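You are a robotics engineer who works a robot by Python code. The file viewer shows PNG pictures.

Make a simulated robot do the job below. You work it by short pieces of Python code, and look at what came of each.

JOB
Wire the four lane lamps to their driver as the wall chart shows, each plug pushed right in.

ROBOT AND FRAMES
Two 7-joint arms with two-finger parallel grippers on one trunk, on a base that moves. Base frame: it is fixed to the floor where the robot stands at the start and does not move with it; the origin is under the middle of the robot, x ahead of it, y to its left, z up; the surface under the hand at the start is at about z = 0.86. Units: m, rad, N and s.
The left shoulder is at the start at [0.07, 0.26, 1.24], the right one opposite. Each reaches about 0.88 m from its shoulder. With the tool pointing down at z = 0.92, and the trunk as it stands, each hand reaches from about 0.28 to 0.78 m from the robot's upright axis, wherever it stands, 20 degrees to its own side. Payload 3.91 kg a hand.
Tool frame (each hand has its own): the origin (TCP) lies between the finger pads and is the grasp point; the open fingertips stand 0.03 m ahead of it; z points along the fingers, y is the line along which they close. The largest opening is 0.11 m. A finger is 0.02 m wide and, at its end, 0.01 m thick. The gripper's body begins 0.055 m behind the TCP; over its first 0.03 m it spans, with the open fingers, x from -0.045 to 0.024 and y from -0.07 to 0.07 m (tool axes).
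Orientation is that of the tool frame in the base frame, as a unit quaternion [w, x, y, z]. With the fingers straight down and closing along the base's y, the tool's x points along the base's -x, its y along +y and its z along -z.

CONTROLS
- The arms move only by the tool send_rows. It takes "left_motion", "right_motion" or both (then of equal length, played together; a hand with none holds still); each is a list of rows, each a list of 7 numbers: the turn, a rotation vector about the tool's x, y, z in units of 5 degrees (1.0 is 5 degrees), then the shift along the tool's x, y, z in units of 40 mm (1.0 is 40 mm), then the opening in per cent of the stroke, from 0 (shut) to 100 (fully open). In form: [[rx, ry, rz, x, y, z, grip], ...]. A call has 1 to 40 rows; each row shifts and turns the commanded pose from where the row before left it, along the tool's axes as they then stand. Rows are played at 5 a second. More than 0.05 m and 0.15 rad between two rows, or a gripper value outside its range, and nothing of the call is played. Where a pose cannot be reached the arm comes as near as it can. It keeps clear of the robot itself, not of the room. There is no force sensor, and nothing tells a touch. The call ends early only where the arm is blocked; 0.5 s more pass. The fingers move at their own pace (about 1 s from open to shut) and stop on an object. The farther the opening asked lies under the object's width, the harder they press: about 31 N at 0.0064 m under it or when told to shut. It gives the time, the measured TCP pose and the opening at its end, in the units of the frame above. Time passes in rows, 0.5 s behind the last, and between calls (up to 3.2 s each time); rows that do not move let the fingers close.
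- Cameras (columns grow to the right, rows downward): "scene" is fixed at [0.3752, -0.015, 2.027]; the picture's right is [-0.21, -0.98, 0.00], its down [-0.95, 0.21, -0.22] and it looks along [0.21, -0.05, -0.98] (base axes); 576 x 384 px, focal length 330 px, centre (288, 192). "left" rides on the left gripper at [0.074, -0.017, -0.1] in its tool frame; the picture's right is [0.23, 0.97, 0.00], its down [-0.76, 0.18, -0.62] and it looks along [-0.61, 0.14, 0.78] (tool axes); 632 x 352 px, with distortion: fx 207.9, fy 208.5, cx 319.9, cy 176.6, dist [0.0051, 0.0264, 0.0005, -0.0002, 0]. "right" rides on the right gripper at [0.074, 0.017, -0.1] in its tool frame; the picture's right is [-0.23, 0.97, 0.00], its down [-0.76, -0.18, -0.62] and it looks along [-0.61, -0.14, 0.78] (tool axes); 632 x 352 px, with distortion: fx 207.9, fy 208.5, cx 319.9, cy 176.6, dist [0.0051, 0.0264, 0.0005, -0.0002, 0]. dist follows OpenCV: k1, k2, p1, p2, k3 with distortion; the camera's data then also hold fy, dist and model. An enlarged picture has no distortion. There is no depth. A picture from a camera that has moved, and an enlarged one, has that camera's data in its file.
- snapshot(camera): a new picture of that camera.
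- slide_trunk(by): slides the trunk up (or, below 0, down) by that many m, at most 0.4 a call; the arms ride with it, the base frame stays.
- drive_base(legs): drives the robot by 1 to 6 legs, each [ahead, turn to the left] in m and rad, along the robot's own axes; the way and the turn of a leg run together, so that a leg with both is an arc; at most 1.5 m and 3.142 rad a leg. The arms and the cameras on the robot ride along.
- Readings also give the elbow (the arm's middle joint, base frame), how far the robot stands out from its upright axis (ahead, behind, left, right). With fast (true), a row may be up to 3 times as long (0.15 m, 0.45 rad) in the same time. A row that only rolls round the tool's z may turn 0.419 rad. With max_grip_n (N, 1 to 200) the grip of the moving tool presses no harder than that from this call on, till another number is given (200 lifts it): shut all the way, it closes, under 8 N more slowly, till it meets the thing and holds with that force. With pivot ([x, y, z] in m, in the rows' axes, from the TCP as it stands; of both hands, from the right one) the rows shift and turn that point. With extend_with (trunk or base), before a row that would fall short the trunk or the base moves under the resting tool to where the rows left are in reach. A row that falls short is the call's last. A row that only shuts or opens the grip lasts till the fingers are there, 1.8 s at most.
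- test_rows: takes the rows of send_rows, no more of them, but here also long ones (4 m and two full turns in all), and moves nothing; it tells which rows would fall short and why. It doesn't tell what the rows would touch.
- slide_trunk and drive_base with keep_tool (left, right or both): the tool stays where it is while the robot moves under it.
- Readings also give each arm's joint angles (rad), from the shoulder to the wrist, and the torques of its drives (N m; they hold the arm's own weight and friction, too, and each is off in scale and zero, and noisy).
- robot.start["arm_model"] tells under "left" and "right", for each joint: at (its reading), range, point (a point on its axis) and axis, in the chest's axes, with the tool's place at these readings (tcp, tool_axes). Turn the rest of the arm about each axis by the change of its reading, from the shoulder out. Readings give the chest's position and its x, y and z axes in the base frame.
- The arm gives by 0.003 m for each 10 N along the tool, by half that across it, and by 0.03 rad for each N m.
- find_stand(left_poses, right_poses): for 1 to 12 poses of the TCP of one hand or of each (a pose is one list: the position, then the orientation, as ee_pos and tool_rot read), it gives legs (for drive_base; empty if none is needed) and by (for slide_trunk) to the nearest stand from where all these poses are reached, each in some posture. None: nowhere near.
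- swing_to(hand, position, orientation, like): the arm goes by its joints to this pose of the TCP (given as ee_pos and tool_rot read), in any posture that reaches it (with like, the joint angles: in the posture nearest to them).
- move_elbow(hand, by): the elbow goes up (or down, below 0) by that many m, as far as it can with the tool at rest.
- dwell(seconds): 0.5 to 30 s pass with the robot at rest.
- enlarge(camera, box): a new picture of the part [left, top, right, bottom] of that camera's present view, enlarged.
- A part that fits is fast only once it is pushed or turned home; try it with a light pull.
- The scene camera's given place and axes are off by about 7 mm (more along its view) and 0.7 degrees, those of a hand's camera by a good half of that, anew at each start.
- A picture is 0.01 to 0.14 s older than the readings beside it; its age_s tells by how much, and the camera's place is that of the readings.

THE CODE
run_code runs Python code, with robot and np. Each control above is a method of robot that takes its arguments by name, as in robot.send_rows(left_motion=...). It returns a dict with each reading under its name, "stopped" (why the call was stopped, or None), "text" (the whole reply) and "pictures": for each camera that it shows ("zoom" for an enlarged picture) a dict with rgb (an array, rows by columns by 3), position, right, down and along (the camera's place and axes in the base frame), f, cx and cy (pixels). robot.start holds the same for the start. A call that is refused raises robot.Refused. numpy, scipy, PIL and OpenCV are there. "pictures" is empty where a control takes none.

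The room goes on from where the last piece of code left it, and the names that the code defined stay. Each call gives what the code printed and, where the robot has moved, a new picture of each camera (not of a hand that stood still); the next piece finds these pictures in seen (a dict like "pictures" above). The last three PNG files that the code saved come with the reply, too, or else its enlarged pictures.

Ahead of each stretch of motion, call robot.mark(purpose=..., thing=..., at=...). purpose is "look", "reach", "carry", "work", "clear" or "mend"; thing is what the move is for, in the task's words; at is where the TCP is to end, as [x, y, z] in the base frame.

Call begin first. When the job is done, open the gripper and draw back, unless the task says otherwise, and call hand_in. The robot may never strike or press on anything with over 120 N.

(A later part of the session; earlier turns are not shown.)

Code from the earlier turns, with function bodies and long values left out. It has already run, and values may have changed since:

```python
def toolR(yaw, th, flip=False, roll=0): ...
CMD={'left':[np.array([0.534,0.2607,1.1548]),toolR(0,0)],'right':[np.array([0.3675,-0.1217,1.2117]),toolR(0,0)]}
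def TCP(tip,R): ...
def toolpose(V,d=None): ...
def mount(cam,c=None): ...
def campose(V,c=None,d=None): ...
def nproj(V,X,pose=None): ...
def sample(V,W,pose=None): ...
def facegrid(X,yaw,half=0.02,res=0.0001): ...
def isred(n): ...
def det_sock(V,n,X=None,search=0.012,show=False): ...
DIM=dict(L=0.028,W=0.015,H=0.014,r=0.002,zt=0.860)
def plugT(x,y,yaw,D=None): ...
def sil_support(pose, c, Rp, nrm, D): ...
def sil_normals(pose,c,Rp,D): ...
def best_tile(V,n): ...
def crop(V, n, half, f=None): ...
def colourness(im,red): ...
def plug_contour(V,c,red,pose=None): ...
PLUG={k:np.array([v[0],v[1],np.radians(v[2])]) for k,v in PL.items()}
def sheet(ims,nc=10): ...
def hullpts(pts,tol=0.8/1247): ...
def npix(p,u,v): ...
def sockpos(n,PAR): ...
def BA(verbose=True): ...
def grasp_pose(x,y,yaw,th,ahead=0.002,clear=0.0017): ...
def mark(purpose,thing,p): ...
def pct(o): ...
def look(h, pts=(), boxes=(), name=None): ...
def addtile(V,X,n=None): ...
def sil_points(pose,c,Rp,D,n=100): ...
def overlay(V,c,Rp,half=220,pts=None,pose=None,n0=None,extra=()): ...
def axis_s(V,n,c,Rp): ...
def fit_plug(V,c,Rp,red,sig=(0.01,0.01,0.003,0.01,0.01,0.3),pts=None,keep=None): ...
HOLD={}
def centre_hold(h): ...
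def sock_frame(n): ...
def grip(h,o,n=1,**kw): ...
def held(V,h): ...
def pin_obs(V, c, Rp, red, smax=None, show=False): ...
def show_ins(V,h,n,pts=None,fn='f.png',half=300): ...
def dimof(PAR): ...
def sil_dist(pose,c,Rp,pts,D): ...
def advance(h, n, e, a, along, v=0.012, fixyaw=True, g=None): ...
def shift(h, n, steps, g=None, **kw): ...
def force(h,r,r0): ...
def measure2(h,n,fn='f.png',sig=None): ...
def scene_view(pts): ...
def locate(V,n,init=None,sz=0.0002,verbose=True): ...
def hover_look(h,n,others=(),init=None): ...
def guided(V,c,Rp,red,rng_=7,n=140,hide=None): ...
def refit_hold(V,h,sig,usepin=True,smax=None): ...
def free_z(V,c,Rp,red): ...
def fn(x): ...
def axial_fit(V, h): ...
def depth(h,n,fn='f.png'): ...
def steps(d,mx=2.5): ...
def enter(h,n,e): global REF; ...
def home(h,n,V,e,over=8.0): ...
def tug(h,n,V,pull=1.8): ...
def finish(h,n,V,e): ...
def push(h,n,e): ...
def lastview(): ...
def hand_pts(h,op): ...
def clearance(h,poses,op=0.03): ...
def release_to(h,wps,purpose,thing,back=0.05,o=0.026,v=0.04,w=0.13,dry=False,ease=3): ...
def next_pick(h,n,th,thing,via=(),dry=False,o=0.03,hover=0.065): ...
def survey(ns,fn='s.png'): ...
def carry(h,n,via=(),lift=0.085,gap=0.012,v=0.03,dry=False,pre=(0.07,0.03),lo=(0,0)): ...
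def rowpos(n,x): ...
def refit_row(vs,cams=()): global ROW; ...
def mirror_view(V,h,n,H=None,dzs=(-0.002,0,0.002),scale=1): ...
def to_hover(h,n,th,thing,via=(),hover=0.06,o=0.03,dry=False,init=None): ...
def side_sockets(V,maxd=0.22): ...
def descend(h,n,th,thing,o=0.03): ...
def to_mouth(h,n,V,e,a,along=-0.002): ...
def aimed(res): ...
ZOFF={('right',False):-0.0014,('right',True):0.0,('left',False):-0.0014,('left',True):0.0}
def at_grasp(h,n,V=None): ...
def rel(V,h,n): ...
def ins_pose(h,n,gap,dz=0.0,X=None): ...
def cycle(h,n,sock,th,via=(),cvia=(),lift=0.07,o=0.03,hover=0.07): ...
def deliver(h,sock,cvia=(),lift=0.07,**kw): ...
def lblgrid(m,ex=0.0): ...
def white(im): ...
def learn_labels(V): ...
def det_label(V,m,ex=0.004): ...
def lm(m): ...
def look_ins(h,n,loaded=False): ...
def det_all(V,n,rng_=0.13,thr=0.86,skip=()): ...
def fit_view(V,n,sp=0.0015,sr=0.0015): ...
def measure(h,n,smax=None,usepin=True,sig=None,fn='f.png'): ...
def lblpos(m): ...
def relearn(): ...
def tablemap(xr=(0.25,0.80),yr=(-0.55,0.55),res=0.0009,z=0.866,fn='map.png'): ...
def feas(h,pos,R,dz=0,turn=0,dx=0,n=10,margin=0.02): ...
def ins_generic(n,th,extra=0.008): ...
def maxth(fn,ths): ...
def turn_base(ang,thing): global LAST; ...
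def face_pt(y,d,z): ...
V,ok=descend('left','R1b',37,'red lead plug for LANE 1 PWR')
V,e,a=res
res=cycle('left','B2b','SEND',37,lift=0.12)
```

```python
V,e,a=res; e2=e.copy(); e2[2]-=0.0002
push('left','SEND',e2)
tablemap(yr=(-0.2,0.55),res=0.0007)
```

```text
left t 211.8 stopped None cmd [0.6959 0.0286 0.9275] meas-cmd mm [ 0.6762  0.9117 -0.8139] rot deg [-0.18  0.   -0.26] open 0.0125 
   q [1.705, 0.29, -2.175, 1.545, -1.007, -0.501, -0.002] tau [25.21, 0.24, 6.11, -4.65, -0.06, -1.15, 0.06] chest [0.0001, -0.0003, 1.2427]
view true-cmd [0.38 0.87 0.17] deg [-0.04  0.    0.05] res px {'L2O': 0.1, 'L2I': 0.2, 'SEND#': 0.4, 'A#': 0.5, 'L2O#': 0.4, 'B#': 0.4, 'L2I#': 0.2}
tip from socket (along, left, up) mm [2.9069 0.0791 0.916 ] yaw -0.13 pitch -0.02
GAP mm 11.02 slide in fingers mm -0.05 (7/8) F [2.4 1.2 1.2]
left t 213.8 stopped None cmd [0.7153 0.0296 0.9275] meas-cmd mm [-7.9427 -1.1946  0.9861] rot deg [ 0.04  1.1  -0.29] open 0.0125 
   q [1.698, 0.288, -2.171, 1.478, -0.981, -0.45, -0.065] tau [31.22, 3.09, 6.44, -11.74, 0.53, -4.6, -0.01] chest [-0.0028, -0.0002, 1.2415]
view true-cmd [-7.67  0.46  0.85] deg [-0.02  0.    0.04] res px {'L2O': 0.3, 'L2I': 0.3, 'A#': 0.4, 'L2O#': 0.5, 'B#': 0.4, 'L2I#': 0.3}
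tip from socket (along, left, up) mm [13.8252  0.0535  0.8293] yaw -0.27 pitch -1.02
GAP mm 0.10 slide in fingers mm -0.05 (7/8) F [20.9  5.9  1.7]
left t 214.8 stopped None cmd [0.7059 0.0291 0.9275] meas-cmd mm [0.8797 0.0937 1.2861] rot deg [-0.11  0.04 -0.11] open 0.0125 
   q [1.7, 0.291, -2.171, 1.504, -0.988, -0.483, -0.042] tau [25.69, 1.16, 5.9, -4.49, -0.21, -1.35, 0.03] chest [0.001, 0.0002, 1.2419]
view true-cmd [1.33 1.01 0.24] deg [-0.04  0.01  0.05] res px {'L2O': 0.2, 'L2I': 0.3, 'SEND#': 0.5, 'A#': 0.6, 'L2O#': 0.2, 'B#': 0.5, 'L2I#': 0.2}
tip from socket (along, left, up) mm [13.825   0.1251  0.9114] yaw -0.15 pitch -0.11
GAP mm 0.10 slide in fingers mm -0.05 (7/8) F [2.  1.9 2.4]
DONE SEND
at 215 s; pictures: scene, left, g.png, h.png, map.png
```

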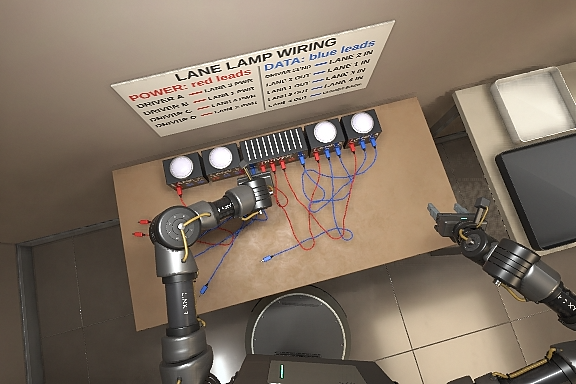

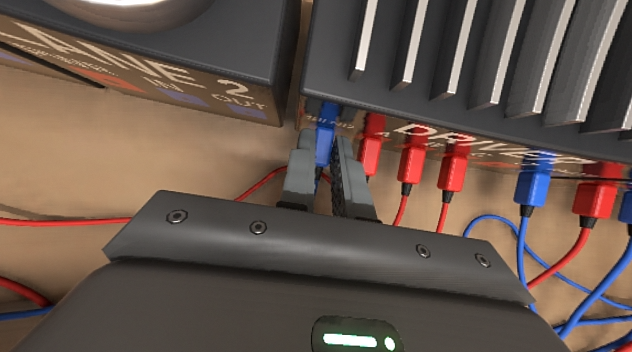

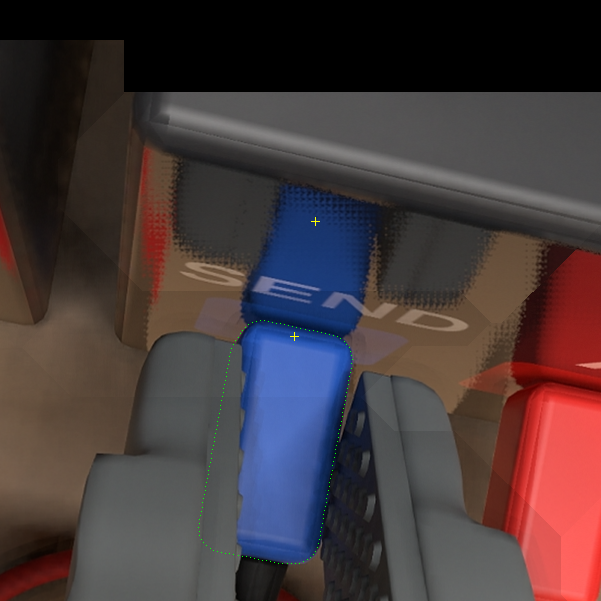

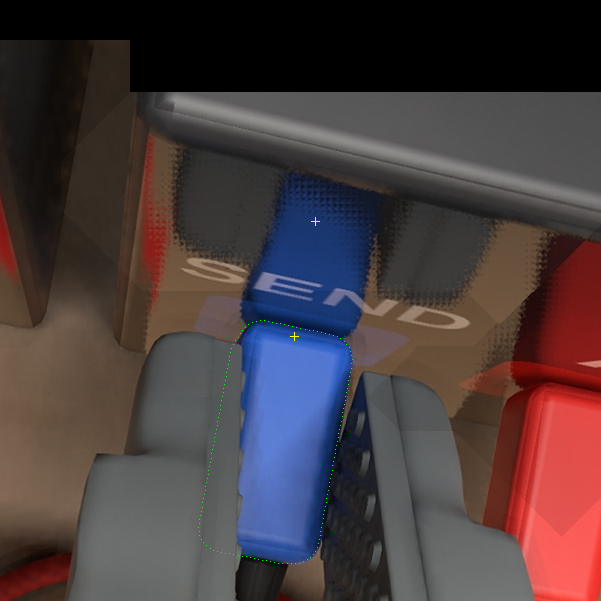

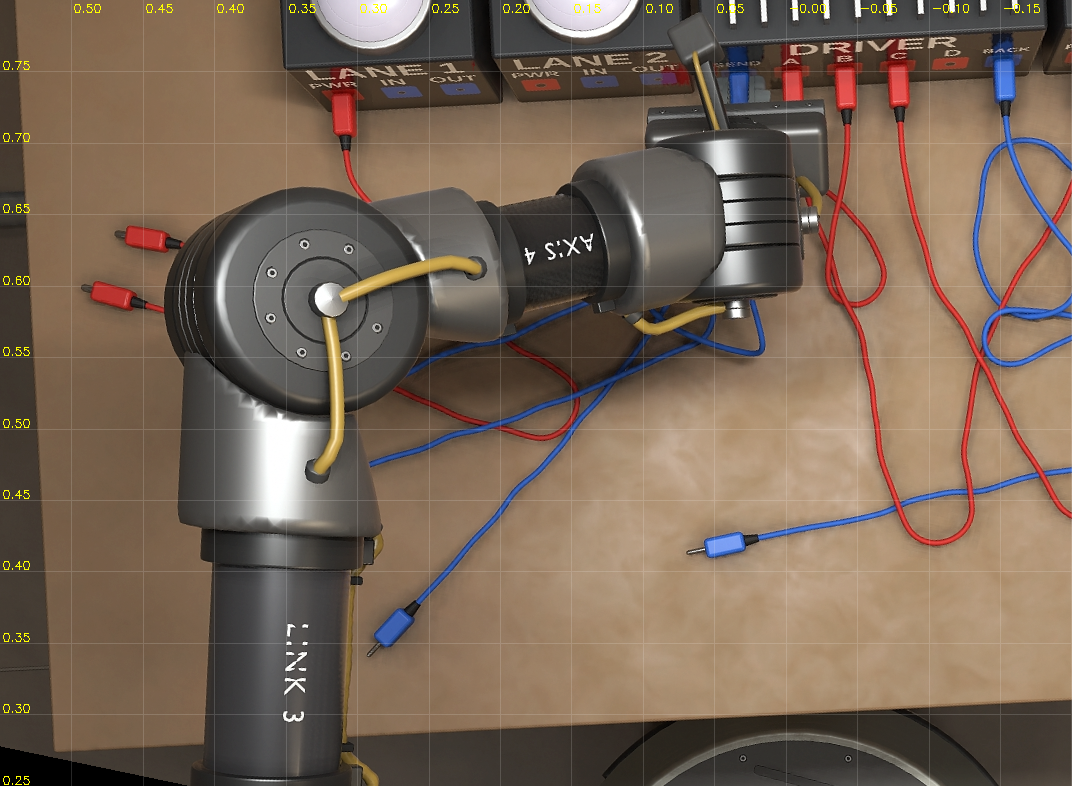

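```python
def deliver(h,sock,cvia=(),lift=0.07,**kw):
    res=carry(h,sock,via=cvia,lift=lift,**kw)
    if res is None: print('NO CARRY'); return None
    lat=HOLD[h]['c'][1]*(1 if h=='right' else -1); z=float(np.clip(-3.0*(lat-0.0001),-0.0016,0.0002)); print('lat %.2f -> zoff %.2f'%(lat*1e3,z*1e3)); HOLD[h]['zoff']=z
    res=(res[0],*rel(res[0],h,sock))
    if not(abs(res[1][1])<0.004 and abs(res[1][2])<0.004 and -0.017<res[1][0]<-0.006 and abs(res[2][1])<0.06): print('NOT AIMED'); return None
    return to_mouth(h,sock,*res)
print(HOLD['left']['c'],HOLD['right']['c'])
ZOFF[('left',False)]=-0.0009
res=cycle('left','B1a','L1I',37,lift=0.1,o=0.032)
```

```text
[-0.003  -0.0005  0.0307] [-0.0017  0.0002  0.0292]
20 every row is in reach clear mm: fingers-box 27 body-box 80 body-table 48 body-plugs 108
left t 215.5 stopped None cmd [0.7059 0.0291 0.9275] meas-cmd mm [0.9797 2.1937 1.5861] rot deg [-0.15  0.04 -0.  ] open 0.0257 
   q [1.702, 0.295, -2.169, 1.503, -0.986, -0.482, -0.045] tau [22.31, -1.0, 6.21, -2.31, 0.1, -0.65, 0.08] chest [0.0009, 0.0008, 1.2427]
left t 219.9 stopped None cmd [0.4621 0.3408 0.8926] meas-cmd mm [ 0.0517  2.3069 -0.4359] rot deg [0.14 0.13 0.09] open 0.0316 
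   q [1.789, 0.576, -2.569, 2.047, -1.328, -0.037, 1.831] tau [17.51, -2.55, 3.28, -0.14, -1.08, 0.21, 0.03] chest [0.0009, 0.0011, 1.2431]
B1a at [0.4572 0.3553] yaw 103.0 moved mm [-1.6493 -1.2546] dz -1.10 med px 1.08 88
size-based dz -2.04 mm, med 0.23 n 115
in tool mm [-4.1791 -1.977  29.2848] yaw off -0.9
25 every row is in reach clear mm: fingers-box 28 body-box 72 body-table 53 body-plugs 75
left t 220.7 stopped None cmd [0.4621 0.3408 0.8926] meas-cmd mm [ 0.0517  1.9069 -0.4359] rot deg [ 0.04  0.07 -0.01] open 0.013 
   q [1.789, 0.574, -2.567, 2.047, -1.328, -0.037, 1.831] tau [18.06, -3.52, 3.09, -0.68, -1.16, 0.26, -0.02] chest [0.001, 0.0008, 1.2431]
left t 226.1 stopped None cmd [0.6712 0.2586 0.927 ] meas-cmd mm [1.116  2.1685 0.6028] rot deg [0.18 0.04 0.11] open 0.0128 
   q [1.689, 0.956, -2.117, 1.864, -0.841, -0.653, -0.482] tau [17.06, -1.44, 7.03, -1.21, 0.65, -0.64, 0.05] chest [-0.0001, -0.0004, 1.2441]
view true-cmd [2.05 2.44 1.34] deg [-0.06 -0.04  0.07] res px {'L1I': 0.2, 'L1O': 0.3, 'L2P': 0.6, 'L1I#': 0.7, 'L1P#': 1.2, 'L1O#': 0.2}
hold change mm [-0.3641  0.4076  0.0181] deg [-0.09 -0.    0.05] med px 0.72 61 pin off -0.15 r 1.65 res 1.9 | free dz 0.81
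tip from socket (along, left, up) mm [-10.2226   2.8233   1.7143] yaw 0.21 pitch -0.06
lat 0.41 -> zoff -0.92
tip from socket (along, left, up) mm [-10.2226   2.8187   1.6915] yaw 0.21 pitch -0.06
5 rows
left t 227.3 stopped None cmd [0.6811 0.2578 0.9263] meas-cmd mm [ 2.2668  1.8974 -0.1884] rot deg [ 0.14 -0.07  0.33] open 0.0128 
   q [1.682, 0.944, -2.112, 1.826, -0.826, -0.635, -0.503] tau [17.68, -2.34, 6.97, -1.32, 0.63, -0.42, 0.05] chest [-0.0001, -0.0003, 1.2441]
view true-cmd [1.78 2.19 0.64] deg [-0.02 -0.01  0.04] res px {'L1O': 0.1, 'L2P': 0.3, 'L1I#': 0.1, 'L1P#': 0.4, 'L1O#': 0.2, 'L2P#': 0.3}
hold change mm [0.0124 0.0675 0.0206] deg [-0.06 -0.01 -0.44] med px 0.60 60 pin off -0.10 r 1.65 res 0.7 | free dz 0.99
tip from socket (along, left, up) mm [-0.5369  1.0478  0.4152] yaw -0.24 pitch 0.09
at 227 s; pictures: scene, left, g.png, f.png, m.png
```

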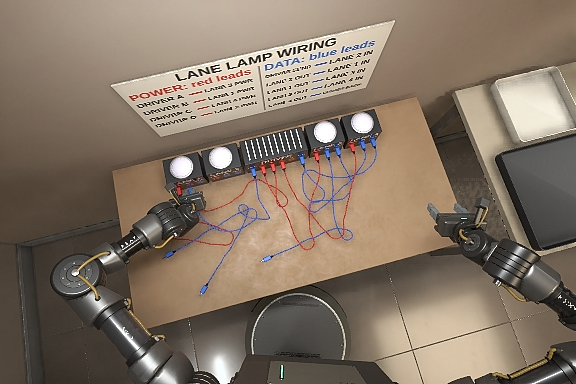

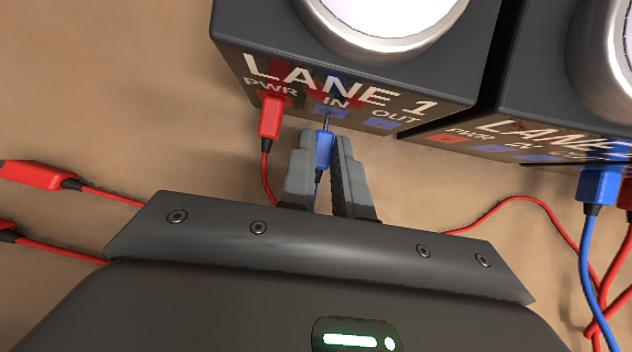

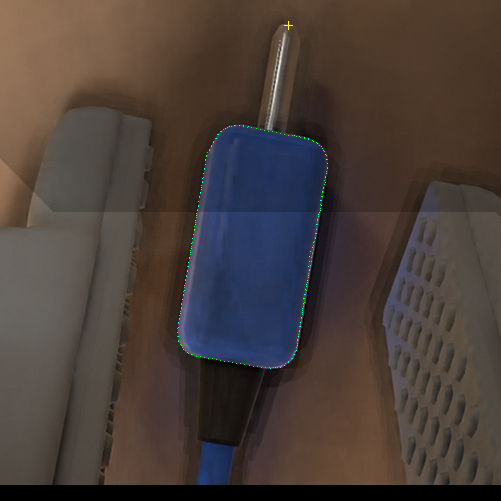

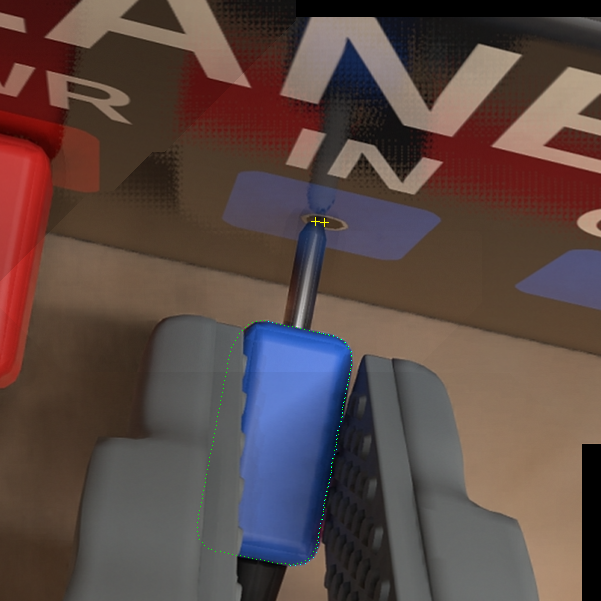

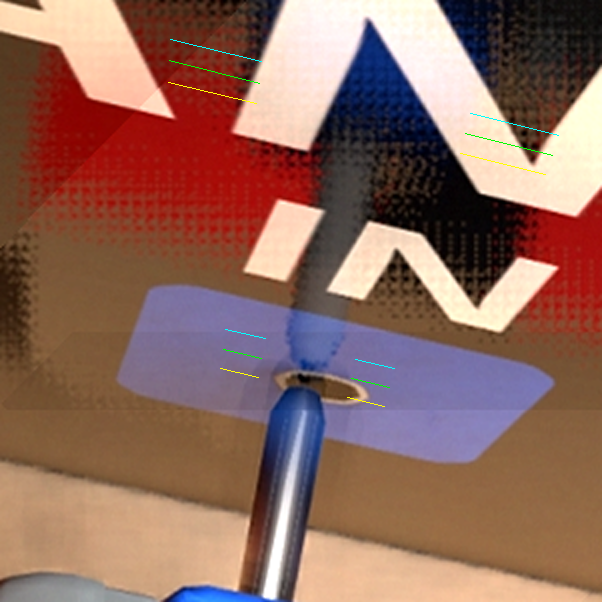

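```python
V,e,a=res
push('left','L1I',e)
CMD['left'][0]=CMD['left'][0]+[0.0009,0.0012,0.0003]
tablemap(yr=(-0.2,0.55),res=0.0007); survey(['B2a','B1b'])
```

```text
left t 228.8 stopped None cmd [0.6853 0.257  0.9259] meas-cmd mm [ 0.3812  1.2297 -0.5732] rot deg [0.32 0.04 0.51] open 0.0128 
   q [1.681, 0.935, -2.108, 1.812, -0.829, -0.628, -0.503] tau [17.83, -2.42, 7.95, -1.56, 1.23, -0.52, -0.06] chest [-0.0002, 0.0, 1.2441]
view true-cmd [0.85 1.94 0.91] deg [-0.04 -0.02  0.05] res px {'L1O': 0.2, 'L2P': 0.3, 'L1I#': 0.2, 'L1P#': 0.7, 'L1O#': 0.3, 'L2P#': 0.3}
tip from socket (along, left, up) mm [ 2.5688 -0.0932  0.1146] yaw -0.13 pitch -0.12
GAP mm 11.36 slide in fingers mm -0.20 (5/8) F [ 2.9 -0.8 -0.8]
left t 230.6 stopped None cmd [0.7056 0.258  0.9259] meas-cmd mm [-7.6985  2.1788  1.9268] rot deg [0.08 0.9  0.07] open 0.0128 
   q [1.674, 0.922, -2.098, 1.745, -0.813, -0.569, -0.55] tau [25.29, -2.24, 10.67, -7.01, 2.49, -3.28, 0.05] chest [-0.0036, 0.0002, 1.2452]
view true-cmd [-7.67  1.88  1.44] deg [-0.01 -0.01  0.01] res px {'L1O': 0.3, 'L2P': 0.2, 'L1I#': 0.4, 'L1P#': 0.3, 'L1O#': 0.2, 'L2P#': 0.2}
tip from socket (along, left, up) mm [13.9813 -0.0459  0.0457] yaw -0.53 pitch -0.95
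GAP mm -0.06 slide in fingers mm -0.25 (4/8) F [15.3  5.9  3.1]
left t 231.7 stopped None cmd [0.6962 0.2575 0.9259] meas-cmd mm [2.0526 1.8633 0.2268] rot deg [0.21 0.04 0.47] open 0.0128 
   q [1.672, 0.927, -2.098, 1.768, -0.815, -0.602, -0.534] tau [18.09, -3.83, 8.43, -0.72, 1.28, -0.42, 0.04] chest [0.0, -0.0009, 1.2426]
view true-cmd [1.28 2.08 0.98] deg [-0.03 -0.    0.  ] res px {'L1O': 0.1, 'L2P': 0.3, 'L1I#': 0.4, 'L1P#': 0.4, 'L1O#': 0.5, 'L2P#': 0.4}
tip from socket (along, left, up) mm [13.9773 -0.0021  0.2339] yaw -0.16 pitch -0.05
GAP mm -0.05 slide in fingers mm -0.20 (5/8) F [ 1.2 -2.1  1.1]
DONE L1I
B2a at [0.3612 0.2742] yaw 137.5 moved mm [ 0.7043 -0.5786] dz -0.01 med px 0.41 125
B1b at [0.5021 0.3725] yaw 108.7 moved mm [-0.6336  1.4598] dz -0.01 med px 0.41 114
at 232 s; pictures: scene, left, h.png, map.png, s.png
```

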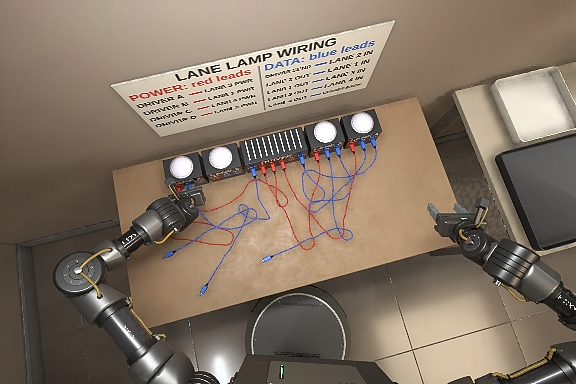

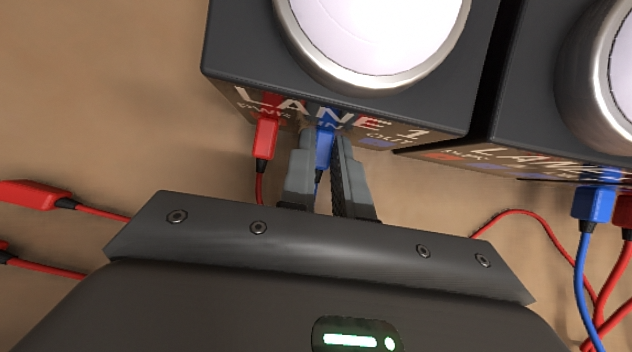

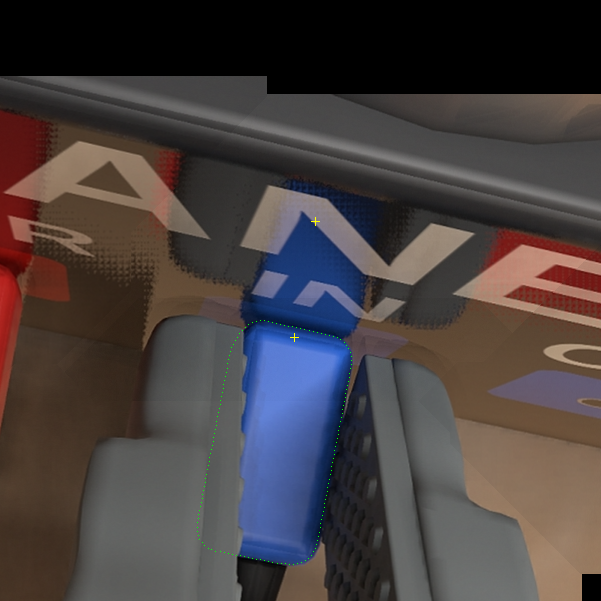

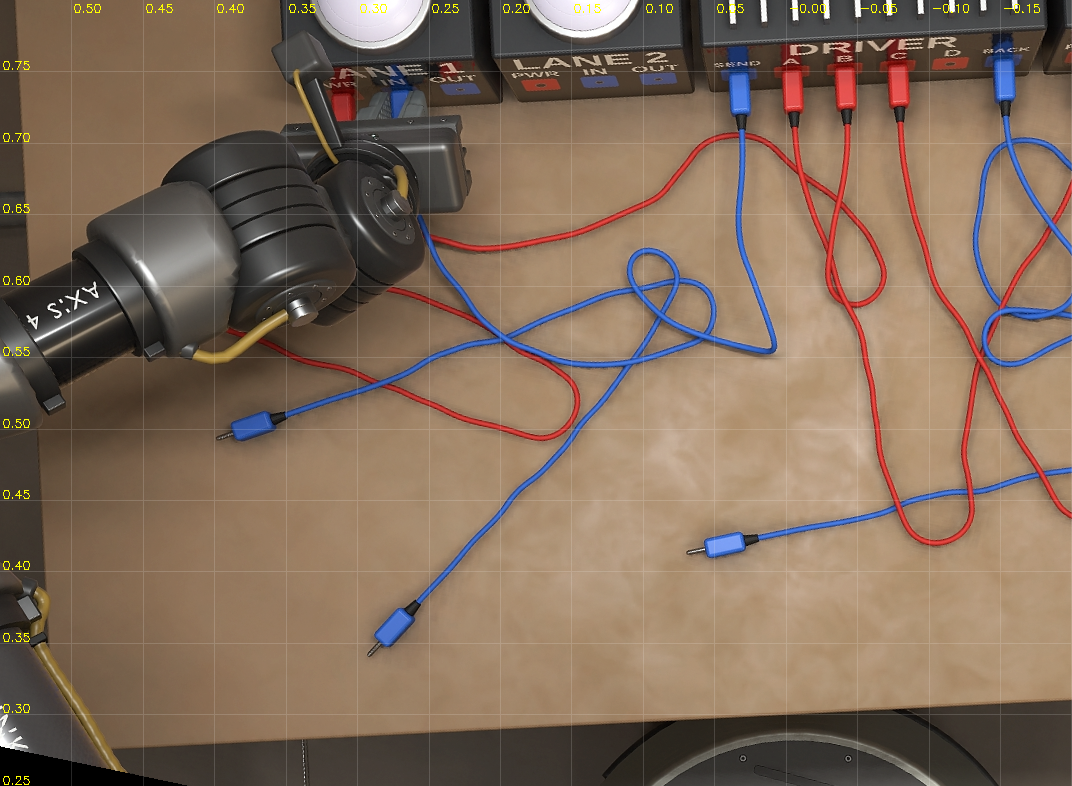

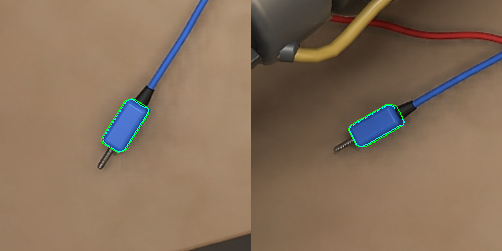

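```python
def grasp_pose(x,y,yaw,th,ahead=0.001,clear=0.0017):
    R=toolR(np.degrees(yaw),th,True); tip=np.array([x+ahead*np.cos(yaw),y+ahead*np.sin(yaw),DIM['zt']+0.01*np.sin(np.radians(th))+clear])
    return TCP(tip,R),R
PLUG['B1b'][:2]+=[-0.001,-0.001]; PLUG['B2a'][:2]+=[-0.001,-0.0015]
res=cycle('left','B1b','L2O',37,lift=0.1)
```

```text
21 every row is in reach clear mm: fingers-box 23 body-box 76 body-table 48 body-plugs 84
left t 232.5 stopped None cmd [0.6971 0.2587 0.9262] meas-cmd mm [ 0.1526 -1.1367  1.4268] rot deg [ 0.18  0.04 -0.14] open 0.0255 
   q [1.674, 0.927, -2.096, 1.77, -0.812, -0.6, -0.541] tau [17.56, -1.51, 7.33, -2.05, 0.75, -0.43, 0.06] chest [-0.0003, -0.0011, 1.2427]
left t 237.1 stopped None cmd [0.5065 0.3554 0.8926] meas-cmd mm [ 0.9602 -1.5707  1.8641] rot deg [ 0.09 -0.06 -0.  ] open 0.0285 
   q [1.784, 0.609, -2.532, 1.824, -1.361, 0.066, 1.691] tau [17.19, -1.78, 3.55, -1.16, -1.12, 0.1, 0.05] chest [0.0002, -0.0004, 1.2398]
B1b at [0.5017 0.3731] yaw 109.0 moved mm [0.6476 1.5472] dz -0.88 med px 0.74 79
size-based dz -1.47 mm, med 0.15 n 115
in tool mm [-0.74    0.8965 32.5859] yaw off -0.4
26 every row is in reach clear mm: fingers-box 33 body-box 75 body-table 53 body-plugs 77
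left t 237.9 stopped None cmd [0.5065 0.3554 0.8926] meas-cmd mm [ 0.8602 -1.5707  1.3641] rot deg [ 0.09 -0.06 -0.  ] open 0.0128 
   q [1.782, 0.609, -2.532, 1.824, -1.361, 0.066, 1.691] tau [18.1, -2.7, 3.93, -1.52, -1.26, 0.13, 0.08] chest [0.0001, -0.0003, 1.2398]
left t 243.4 stopped None cmd [0.6755 0.0836 0.9275] meas-cmd mm [0.6482 0.6821 2.4813] rot deg [ 0.03 -0.09  0.19] open 0.0128 
   q [1.709, 0.442, -2.145, 1.724, -1.051, -0.6, 0.01] tau [21.81, -1.37, 6.06, -2.2, 0.05, -0.78, 0.05] chest [0.0001, -0.0003, 1.2403]
view true-cmd [0.68 0.5  1.61] deg [-0.08  0.01  0.07] res px {'L2O': 0.3, 'L2I': 0.2, 'L2P': 0.8, 'L2O#': 0.4, 'L2I#': 0.5, 'SEND#': 0.8, 'L2P#': 0.4, 'A#': 1.6}
hold change mm [-0.0021  0.4341  0.0055] deg [-0.03 -0.    0.1 ] med px 0.77 71 pin off 0.15 r 1.65 res -0.9 | free dz 0.25
tip from socket (along, left, up) mm [-11.2579   1.0364   2.1023] yaw 0.38 pitch 0.10
lat 0.43 -> zoff -1.00
tip from socket (along, left, up) mm [-11.2579   1.016    2.0001] yaw 0.38 pitch 0.10
4 rows
left t 244.6 stopped None cmd [0.6849 0.0835 0.9267] meas-cmd mm [-0.4283  1.6731  1.6326] rot deg [ 0.03 -0.09  0.38] open 0.0128 
   q [1.705, 0.443, -2.145, 1.688, -1.03, -0.586, -0.03] tau [22.05, -1.39, 6.43, -2.46, 0.12, -0.63, 0.03] chest [0.0001, -0.0004, 1.2403]
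view true-cmd [0.62 0.54 1.99] deg [-0.04 -0.02 -0.01] res px {'L2O': 0.2, 'L2I': 0.2, 'L2P': 0.5, 'L2O#': 0.3, 'L2I#': 0.3, 'SEND#': 0.6, 'L2P#': 0.1, 'A#': 1.4}
hold change mm [ 0.0299 -0.0089 -0.0053] deg [-0.04 -0.   -0.1 ] med px 0.76 71 pin off 0.10 r 1.65 res -0.7 | free dz -0.12
tip from socket (along, left, up) mm [-1.8499  0.4135  1.4673] yaw 0.25 pitch 0.04
at 245 s; pictures: scene, left, g.png, f.png, m.png
```

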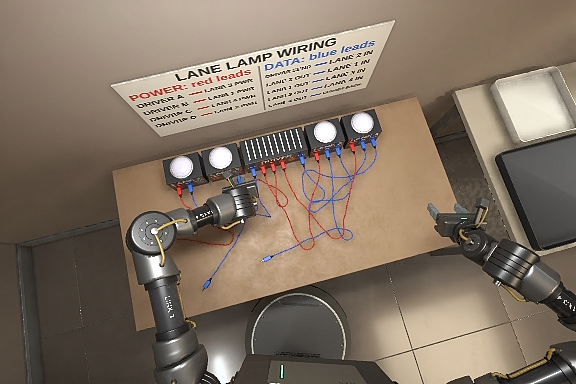

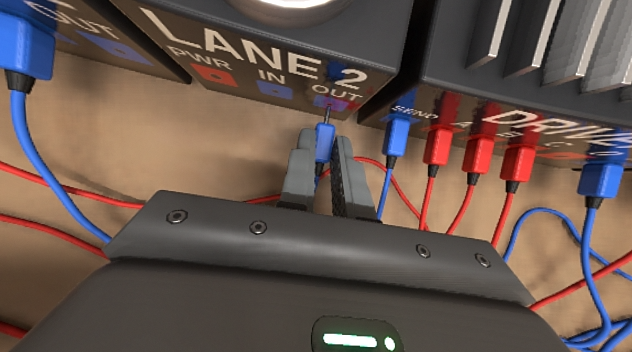

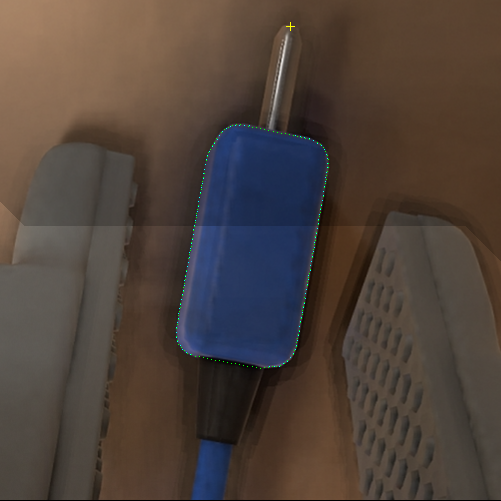

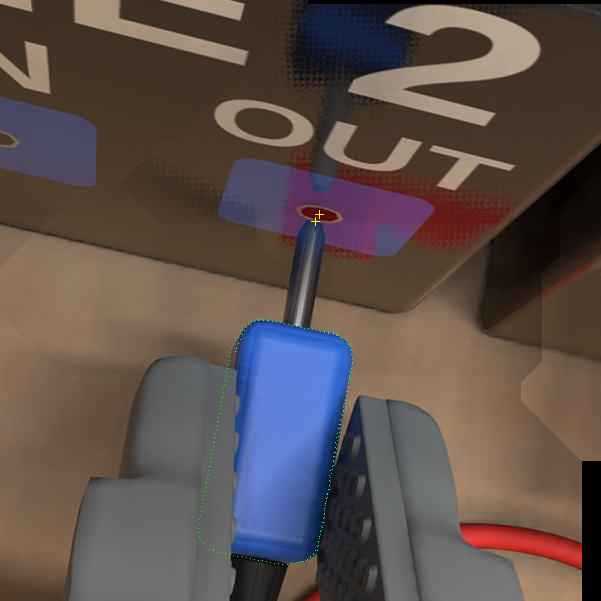

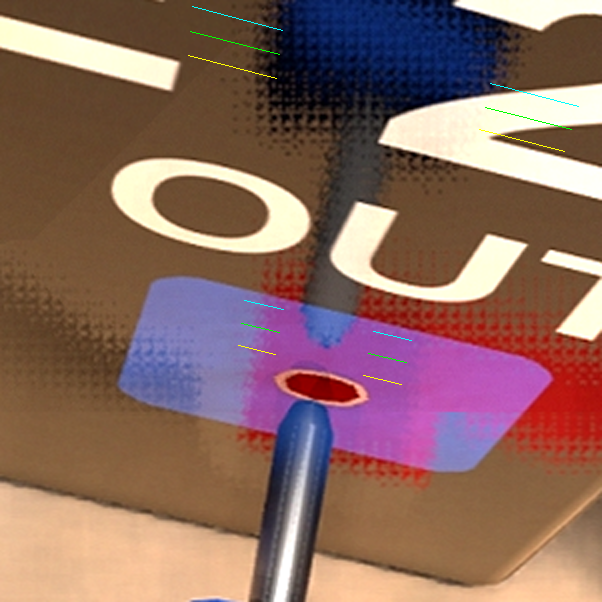

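```python
V,e,a=res
push('left','L2O',e)
CMD['left'][0]=CMD['left'][0]+[0,0,0.0005]
Vs=tablemap(yr=(-0.2,0.55),res=0.0007)
```

```text
left t 245.9 stopped None cmd [0.6904 0.0834 0.9252] meas-cmd mm [0.7077 1.604  1.1998] rot deg [ 0.03 -0.09  0.38] open 0.0128 
   q [1.7, 0.442, -2.143, 1.665, -1.016, -0.578, -0.052] tau [22.72, -0.01, 6.3, -2.89, 0.18, -1.04, 0.06] chest [-0.0, -0.0003, 1.2403]
view true-cmd [-0.    0.27  1.79] deg [-0.05 -0.01 -0.01] res px {'L2I': 0.2, 'L2P': 0.6, 'L2O#': 0.3, 'L2I#': 0.6, 'SEND#': 0.4, 'L2P#': 0.3, 'A#': 1.1}
tip from socket (along, left, up) mm [ 2.8917 -0.2493 -0.3203] yaw 0.26 pitch -0.11
GAP mm 11.03 slide in fingers mm -0.05 (7/8) F [1.9 0.7 0.1]
left t 247.9 stopped None cmd [0.7094 0.0844 0.9252] meas-cmd mm [-6.8148  1.9182  2.5998] rot deg [0.08 0.78 0.16] open 0.0128 
   q [1.693, 0.443, -2.14, 1.607, -0.984, -0.539, -0.117] tau [28.48, 0.75, 7.13, -9.26, 0.74, -3.67, 0.04] chest [-0.003, 0.0007, 1.2398]
view true-cmd [-7.77  0.28  2.08] deg [-0.05  0.    0.02] res px {'L2I': 0.2, 'L2P': 0.5, 'L2O#': 0.2, 'L2I#': 0.2, 'SEND#': 0.2, 'L2P#': 0.2, 'A#': 0.8}
tip from socket (along, left, up) mm [13.9825 -0.1192 -0.3896] yaw -0.11 pitch -0.55
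GAP mm -0.06 slide in fingers mm -0.05 (7/8) F [17.6  5.  -0.1]
left t 248.9 stopped None cmd [0.6999 0.0839 0.9252] meas-cmd mm [1.117  0.6122 0.6998] rot deg [-0.03 -0.42  0.23] open 0.0128 
   q [1.693, 0.449, -2.14, 1.634, -0.99, -0.574, -0.096] tau [20.94, -0.85, 5.64, -1.67, 0.08, -0.14, 0.08] chest [0.0018, -0.0008, 1.2403]
view true-cmd [1.28 0.78 1.41] deg [-0.03  0.   -0.02] res px {'L2I': 0.2, 'L2P': 0.5, 'L2O#': 0.2, 'L2I#': 0.2, 'SEND#': 0.4, 'L2P#': 0.6, 'A#': 0.7}
tip from socket (along, left, up) mm [13.9589 -0.0766 -0.2589] yaw 0.02 pitch 0.44
GAP mm -0.03 slide in fingers mm -0.05 (7/8) F [-1.4 -0.3 -1.7]
DONE L2O
at 249 s; pictures: scene, left, g.png, h.png, map.png
```

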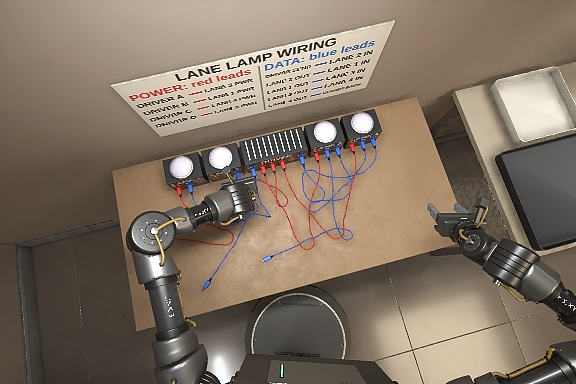

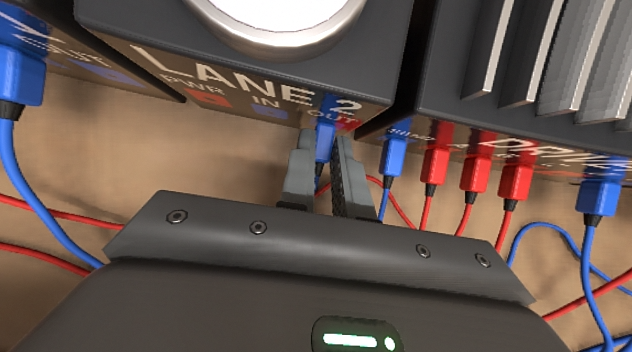

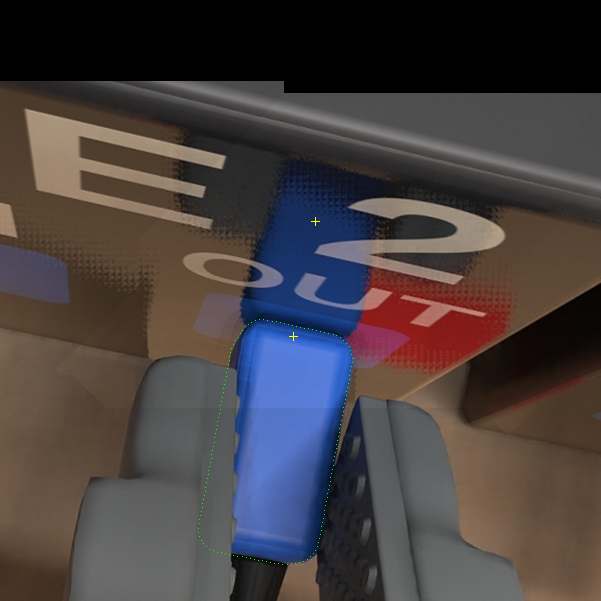

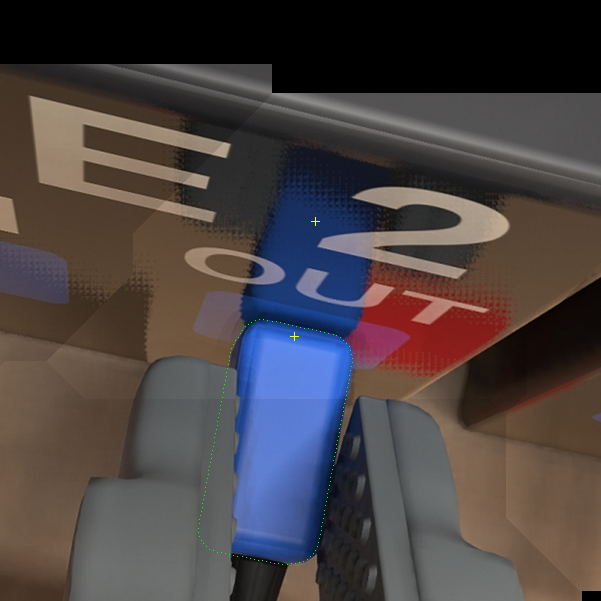

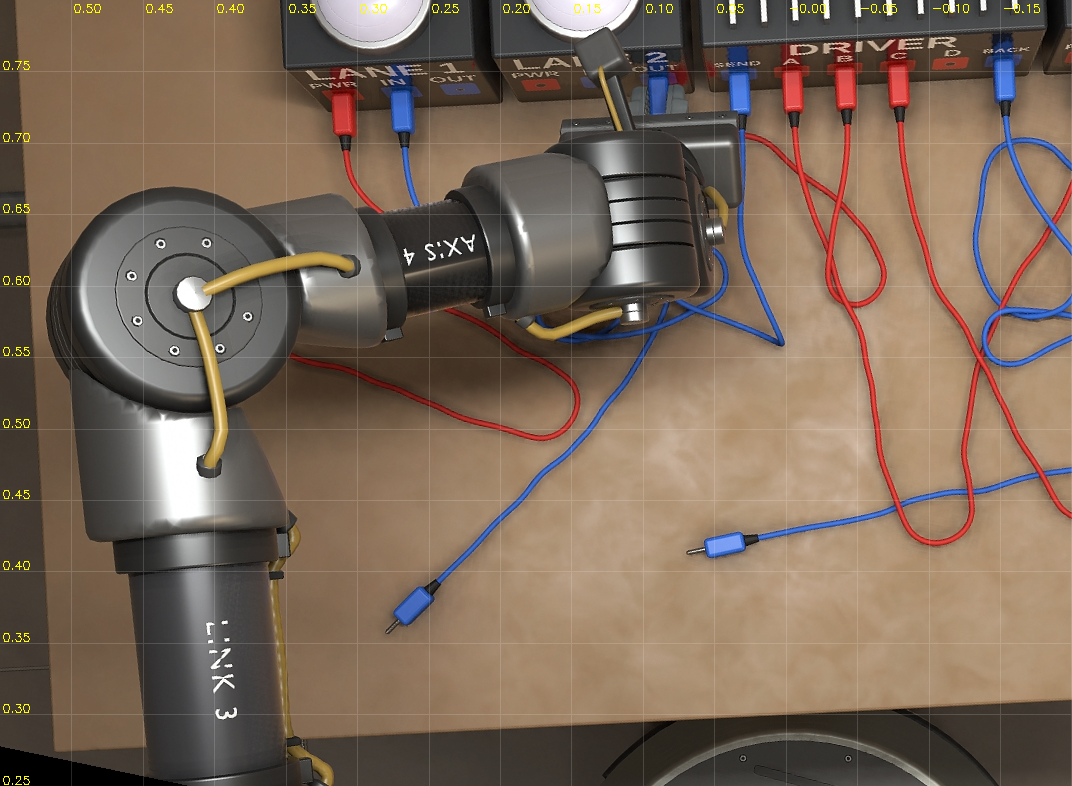

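```python
locate(Vs,'B2a',init=(0.376,0.262,135)); PLUG['B2a'][:2]+=[-0.0005,-0.0008]
res=cycle('left','B2a','L2I',37,lift=0.11,hover=0.08)
```

```text
B2a at [0.3763 0.2607] yaw 135.0 moved mm [ 16.1145 -12.0118] dz -0.01 med px 0.38 121
25 every row is in reach clear mm: fingers-box 31 body-box 83 body-table 48 body-plugs 109
left t 249.6 stopped None cmd [0.6999 0.0839 0.9257] meas-cmd mm [-1.083   1.7122  1.3998] rot deg [ 0.11 -0.3   0.16] open 0.0257 
   q [1.693, 0.449, -2.14, 1.637, -0.991, -0.572, -0.096] tau [21.95, -0.98, 5.83, -2.94, 0.17, -0.43, 0.08] chest [-0.0005, -0.0005, 1.2414]
left t 255.1 stopped None cmd [0.3879 0.2478 0.8926] meas-cmd mm [-2.3029 -2.2352 -0.5359] rot deg [ 0.25 -0.39  0.17] open 0.0287 
   q [1.738, 0.499, -2.412, 2.103, -1.213, 0.295, 2.491] tau [17.57, -2.04, 4.14, 0.04, -0.76, 0.78, -0.05] chest [-0.0003, -0.0006, 1.2416]
B2a at [0.3757 0.2618] yaw 135.5 moved mm [-0.1178  1.8986] dz -1.13 med px 3.29 127
size-based dz -0.95 mm, med 0.10 n 115
in tool mm [-0.4974  1.9635 31.0448] yaw off 0.4
31 every row is in reach clear mm: fingers-box 32 body-box 73 body-table 53 body-plugs 77
left t 255.9 stopped None cmd [0.3879 0.2478 0.8926] meas-cmd mm [-1.9029 -2.5352 -0.3359] rot deg [ 0.25 -0.39  0.17] open 0.0126 
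   q [1.738, 0.497, -2.412, 2.101, -1.213, 0.297, 2.491] tau [17.44, -1.86, 4.12, -0.32, -0.61, 0.46, 0.03] chest [-0.0005, -0.0006, 1.2416]
left t 262.6 stopped None cmd [0.6742 0.1236 0.9262] meas-cmd mm [ 0.3962  0.6931 -0.4065] rot deg [-0.11 -0.14  0.26] open 0.0126 
   q [1.721, 0.552, -2.168, 1.785, -1.0, -0.627, -0.063] tau [20.66, -0.91, 6.43, -1.52, 0.15, -0.7, 0.11] chest [-0.0013, 0.0003, 1.2383]
view true-cmd [ 0.87  0.9  -0.65] deg [-0.04  0.   -0.02] res px {'L2I': 0.3, 'L2P': 0.4, 'L1O': 0.3, 'L2I#': 0.5, 'L2P#': 0.6, 'L2O#': 0.8, 'L1O#': 0.4, 'SEND#': 1.2}
hold change mm [-0.0306  0.4311 -0.0047] deg [ 0.   -0.01 -0.03] med px 0.65 70 pin off 0.10 r 1.65 res -0.5 | free dz -0.12
tip from socket (along, left, up) mm [-11.0151   1.2513  -0.0698] yaw 0.21 pitch 0.23
lat 0.43 -> zoff -0.99
tip from socket (along, left, up) mm [-11.0151   1.2327  -0.1629] yaw 0.21 pitch 0.23
4 rows
left t 263.8 stopped None cmd [0.6837 0.1235 0.9262] meas-cmd mm [-0.2585  0.5391 -0.4616] rot deg [-0.11 -0.14  0.36] open 0.0126 
   q [1.719, 0.55, -2.164, 1.754, -0.984, -0.611, -0.093] tau [21.5, -1.44, 7.23, -1.97, 0.12, -0.49, 0.06] chest [-0.0012, 0.0003, 1.2383]
view true-cmd [-0.27  0.34 -0.22] deg [-0.06 -0.   -0.02] res px {'L2I': 0.2, 'L2P': 0.2, 'L1O': 0.5, 'L2I#': 0.2, 'L2P#': 0.4, 'L2O#': 0.5, 'L1O#': 0.4, 'SEND#': 1.7}
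hold change mm [ 0.0271  0.0367 -0.011 ] deg [ 0.   -0.   -0.16] med px 0.64 69 pin off 0.05 r 1.65 res -0.3 | free dz -0.38
tip from socket (along, left, up) mm [-2.7148  0.1034  0.2339] yaw 0.09 pitch 0.27
at 264 s; pictures: scene, left, g.png, f.png, m.png
```

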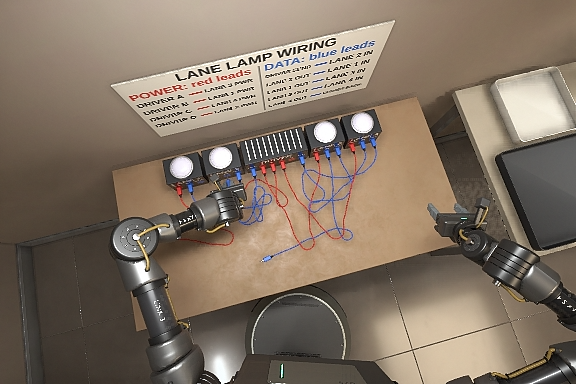

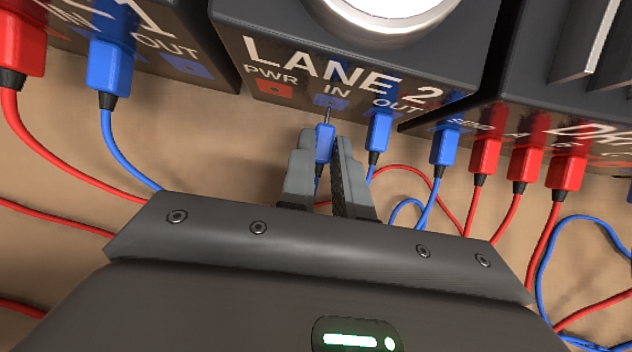

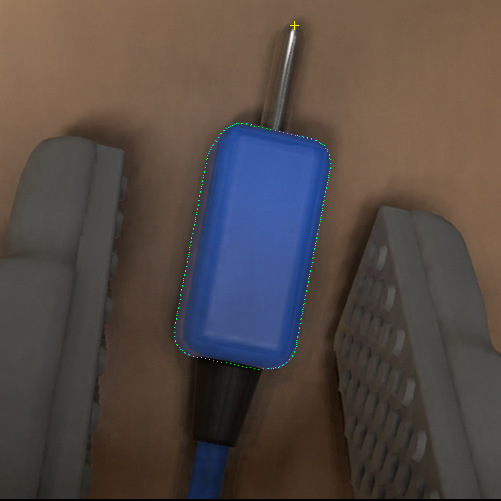

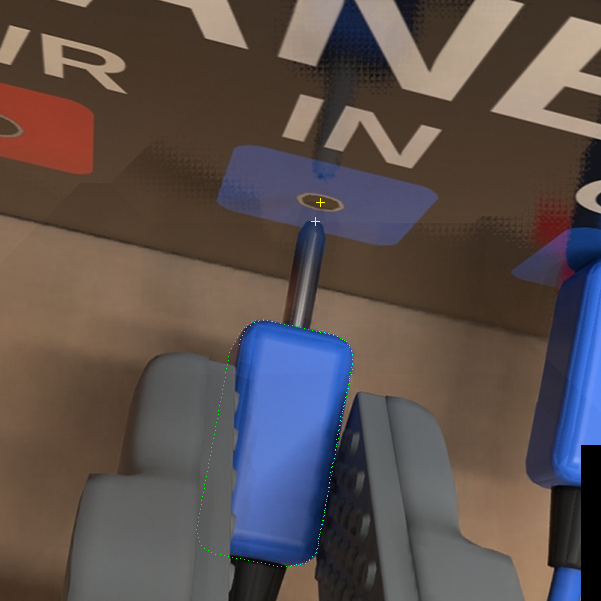

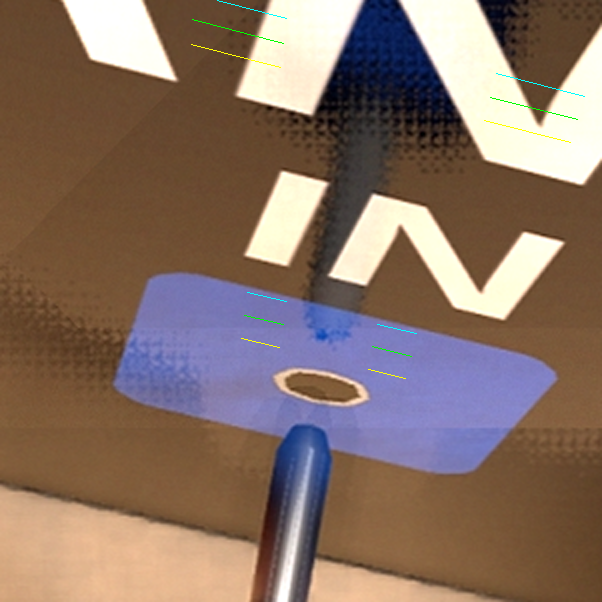

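```python
V,e,a=res
push('left','L2I',e)
Vs=tablemap(yr=(-0.35,0.55),res=0.0008)
```

```text
left t 265.3 stopped None cmd [0.69   0.1237 0.9259] meas-cmd mm [-1.1702  0.3156  0.3723] rot deg [-0.19  0.22  0.22] open 0.0126 
   q [1.717, 0.552, -2.162, 1.73, -0.972, -0.593, -0.12] tau [23.37, 0.17, 7.73, -3.61, -0.01, -1.22, 0.02] chest [-0.001, 0.0002, 1.2382]
view true-cmd [-0.69  0.35  0.41] deg [-0.08  0.    0.07] res px {'L2P': 0.1, 'L1O': 0.5, 'L2I#': 0.4, 'L2P#': 0.5, 'L2O#': 0.3, 'L1O#': 0.3, 'SEND#': 1.2}
tip from socket (along, left, up) mm [ 3.0513 -0.1021  0.3874] yaw -0.06 pitch -0.04
GAP mm 10.87 slide in fingers mm -0.00 (7/8) F [2.8 2.  1.5]
left t 267.1 stopped None cmd [0.7081 0.1246 0.9259] meas-cmd mm [-7.0484  0.0736  0.5723] rot deg [-0.13  0.94 -0.  ] open 0.0126 
   q [1.712, 0.55, -2.155, 1.669, -0.946, -0.546, -0.182] tau [28.68, 1.5, 8.71, -10.83, 0.64, -4.11, 0.02] chest [-0.0022, -0.0008, 1.2377]
view true-cmd [-7.73  0.19  1.02] deg [-0.03 -0.    0.01] res px {'L2P': 0.2, 'L1O': 0.2, 'L2I#': 0.1, 'L2P#': 0.1, 'L2O#': 0.2, 'L1O#': 0.1, 'SEND#': 0.5}
tip from socket (along, left, up) mm [13.8176 -0.0652  0.2901] yaw -0.28 pitch -0.93
GAP mm 0.11 slide in fingers mm -0.00 (6/8) F [20.8  7.8 -0.4]
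left t 268.1 stopped None cmd [0.6986 0.1241 0.9259] meas-cmd mm [ 0.8522  0.4659 -0.2277] rot deg [-0.15 -0.03  0.11] open 0.0126 
   q [1.712, 0.555, -2.155, 1.693, -0.951, -0.578, -0.162] tau [21.85, 0.02, 6.59, -2.92, -0.1, -1.14, 0.11] chest [0.0018, -0.0017, 1.238]
view true-cmd [1.39 0.64 0.45] deg [-0.05 -0.01  0.01] res px {'L2P': 0.2, 'L1O': 0.4, 'L2I#': 0.3, 'L2P#': 0.2, 'L2O#': 0.3, 'L1O#': 0.2, 'SEND#': 0.9}
tip from socket (along, left, up) mm [13.7967 -0.0401  0.3561] yaw -0.16 pitch -0.12
GAP mm 0.13 slide in fingers mm -0.00 (6/8) F [ 2.5  2.3 -0.4]
DONE L2I
at 268 s; pictures: scene, left, g.png, h.png, map.png
```

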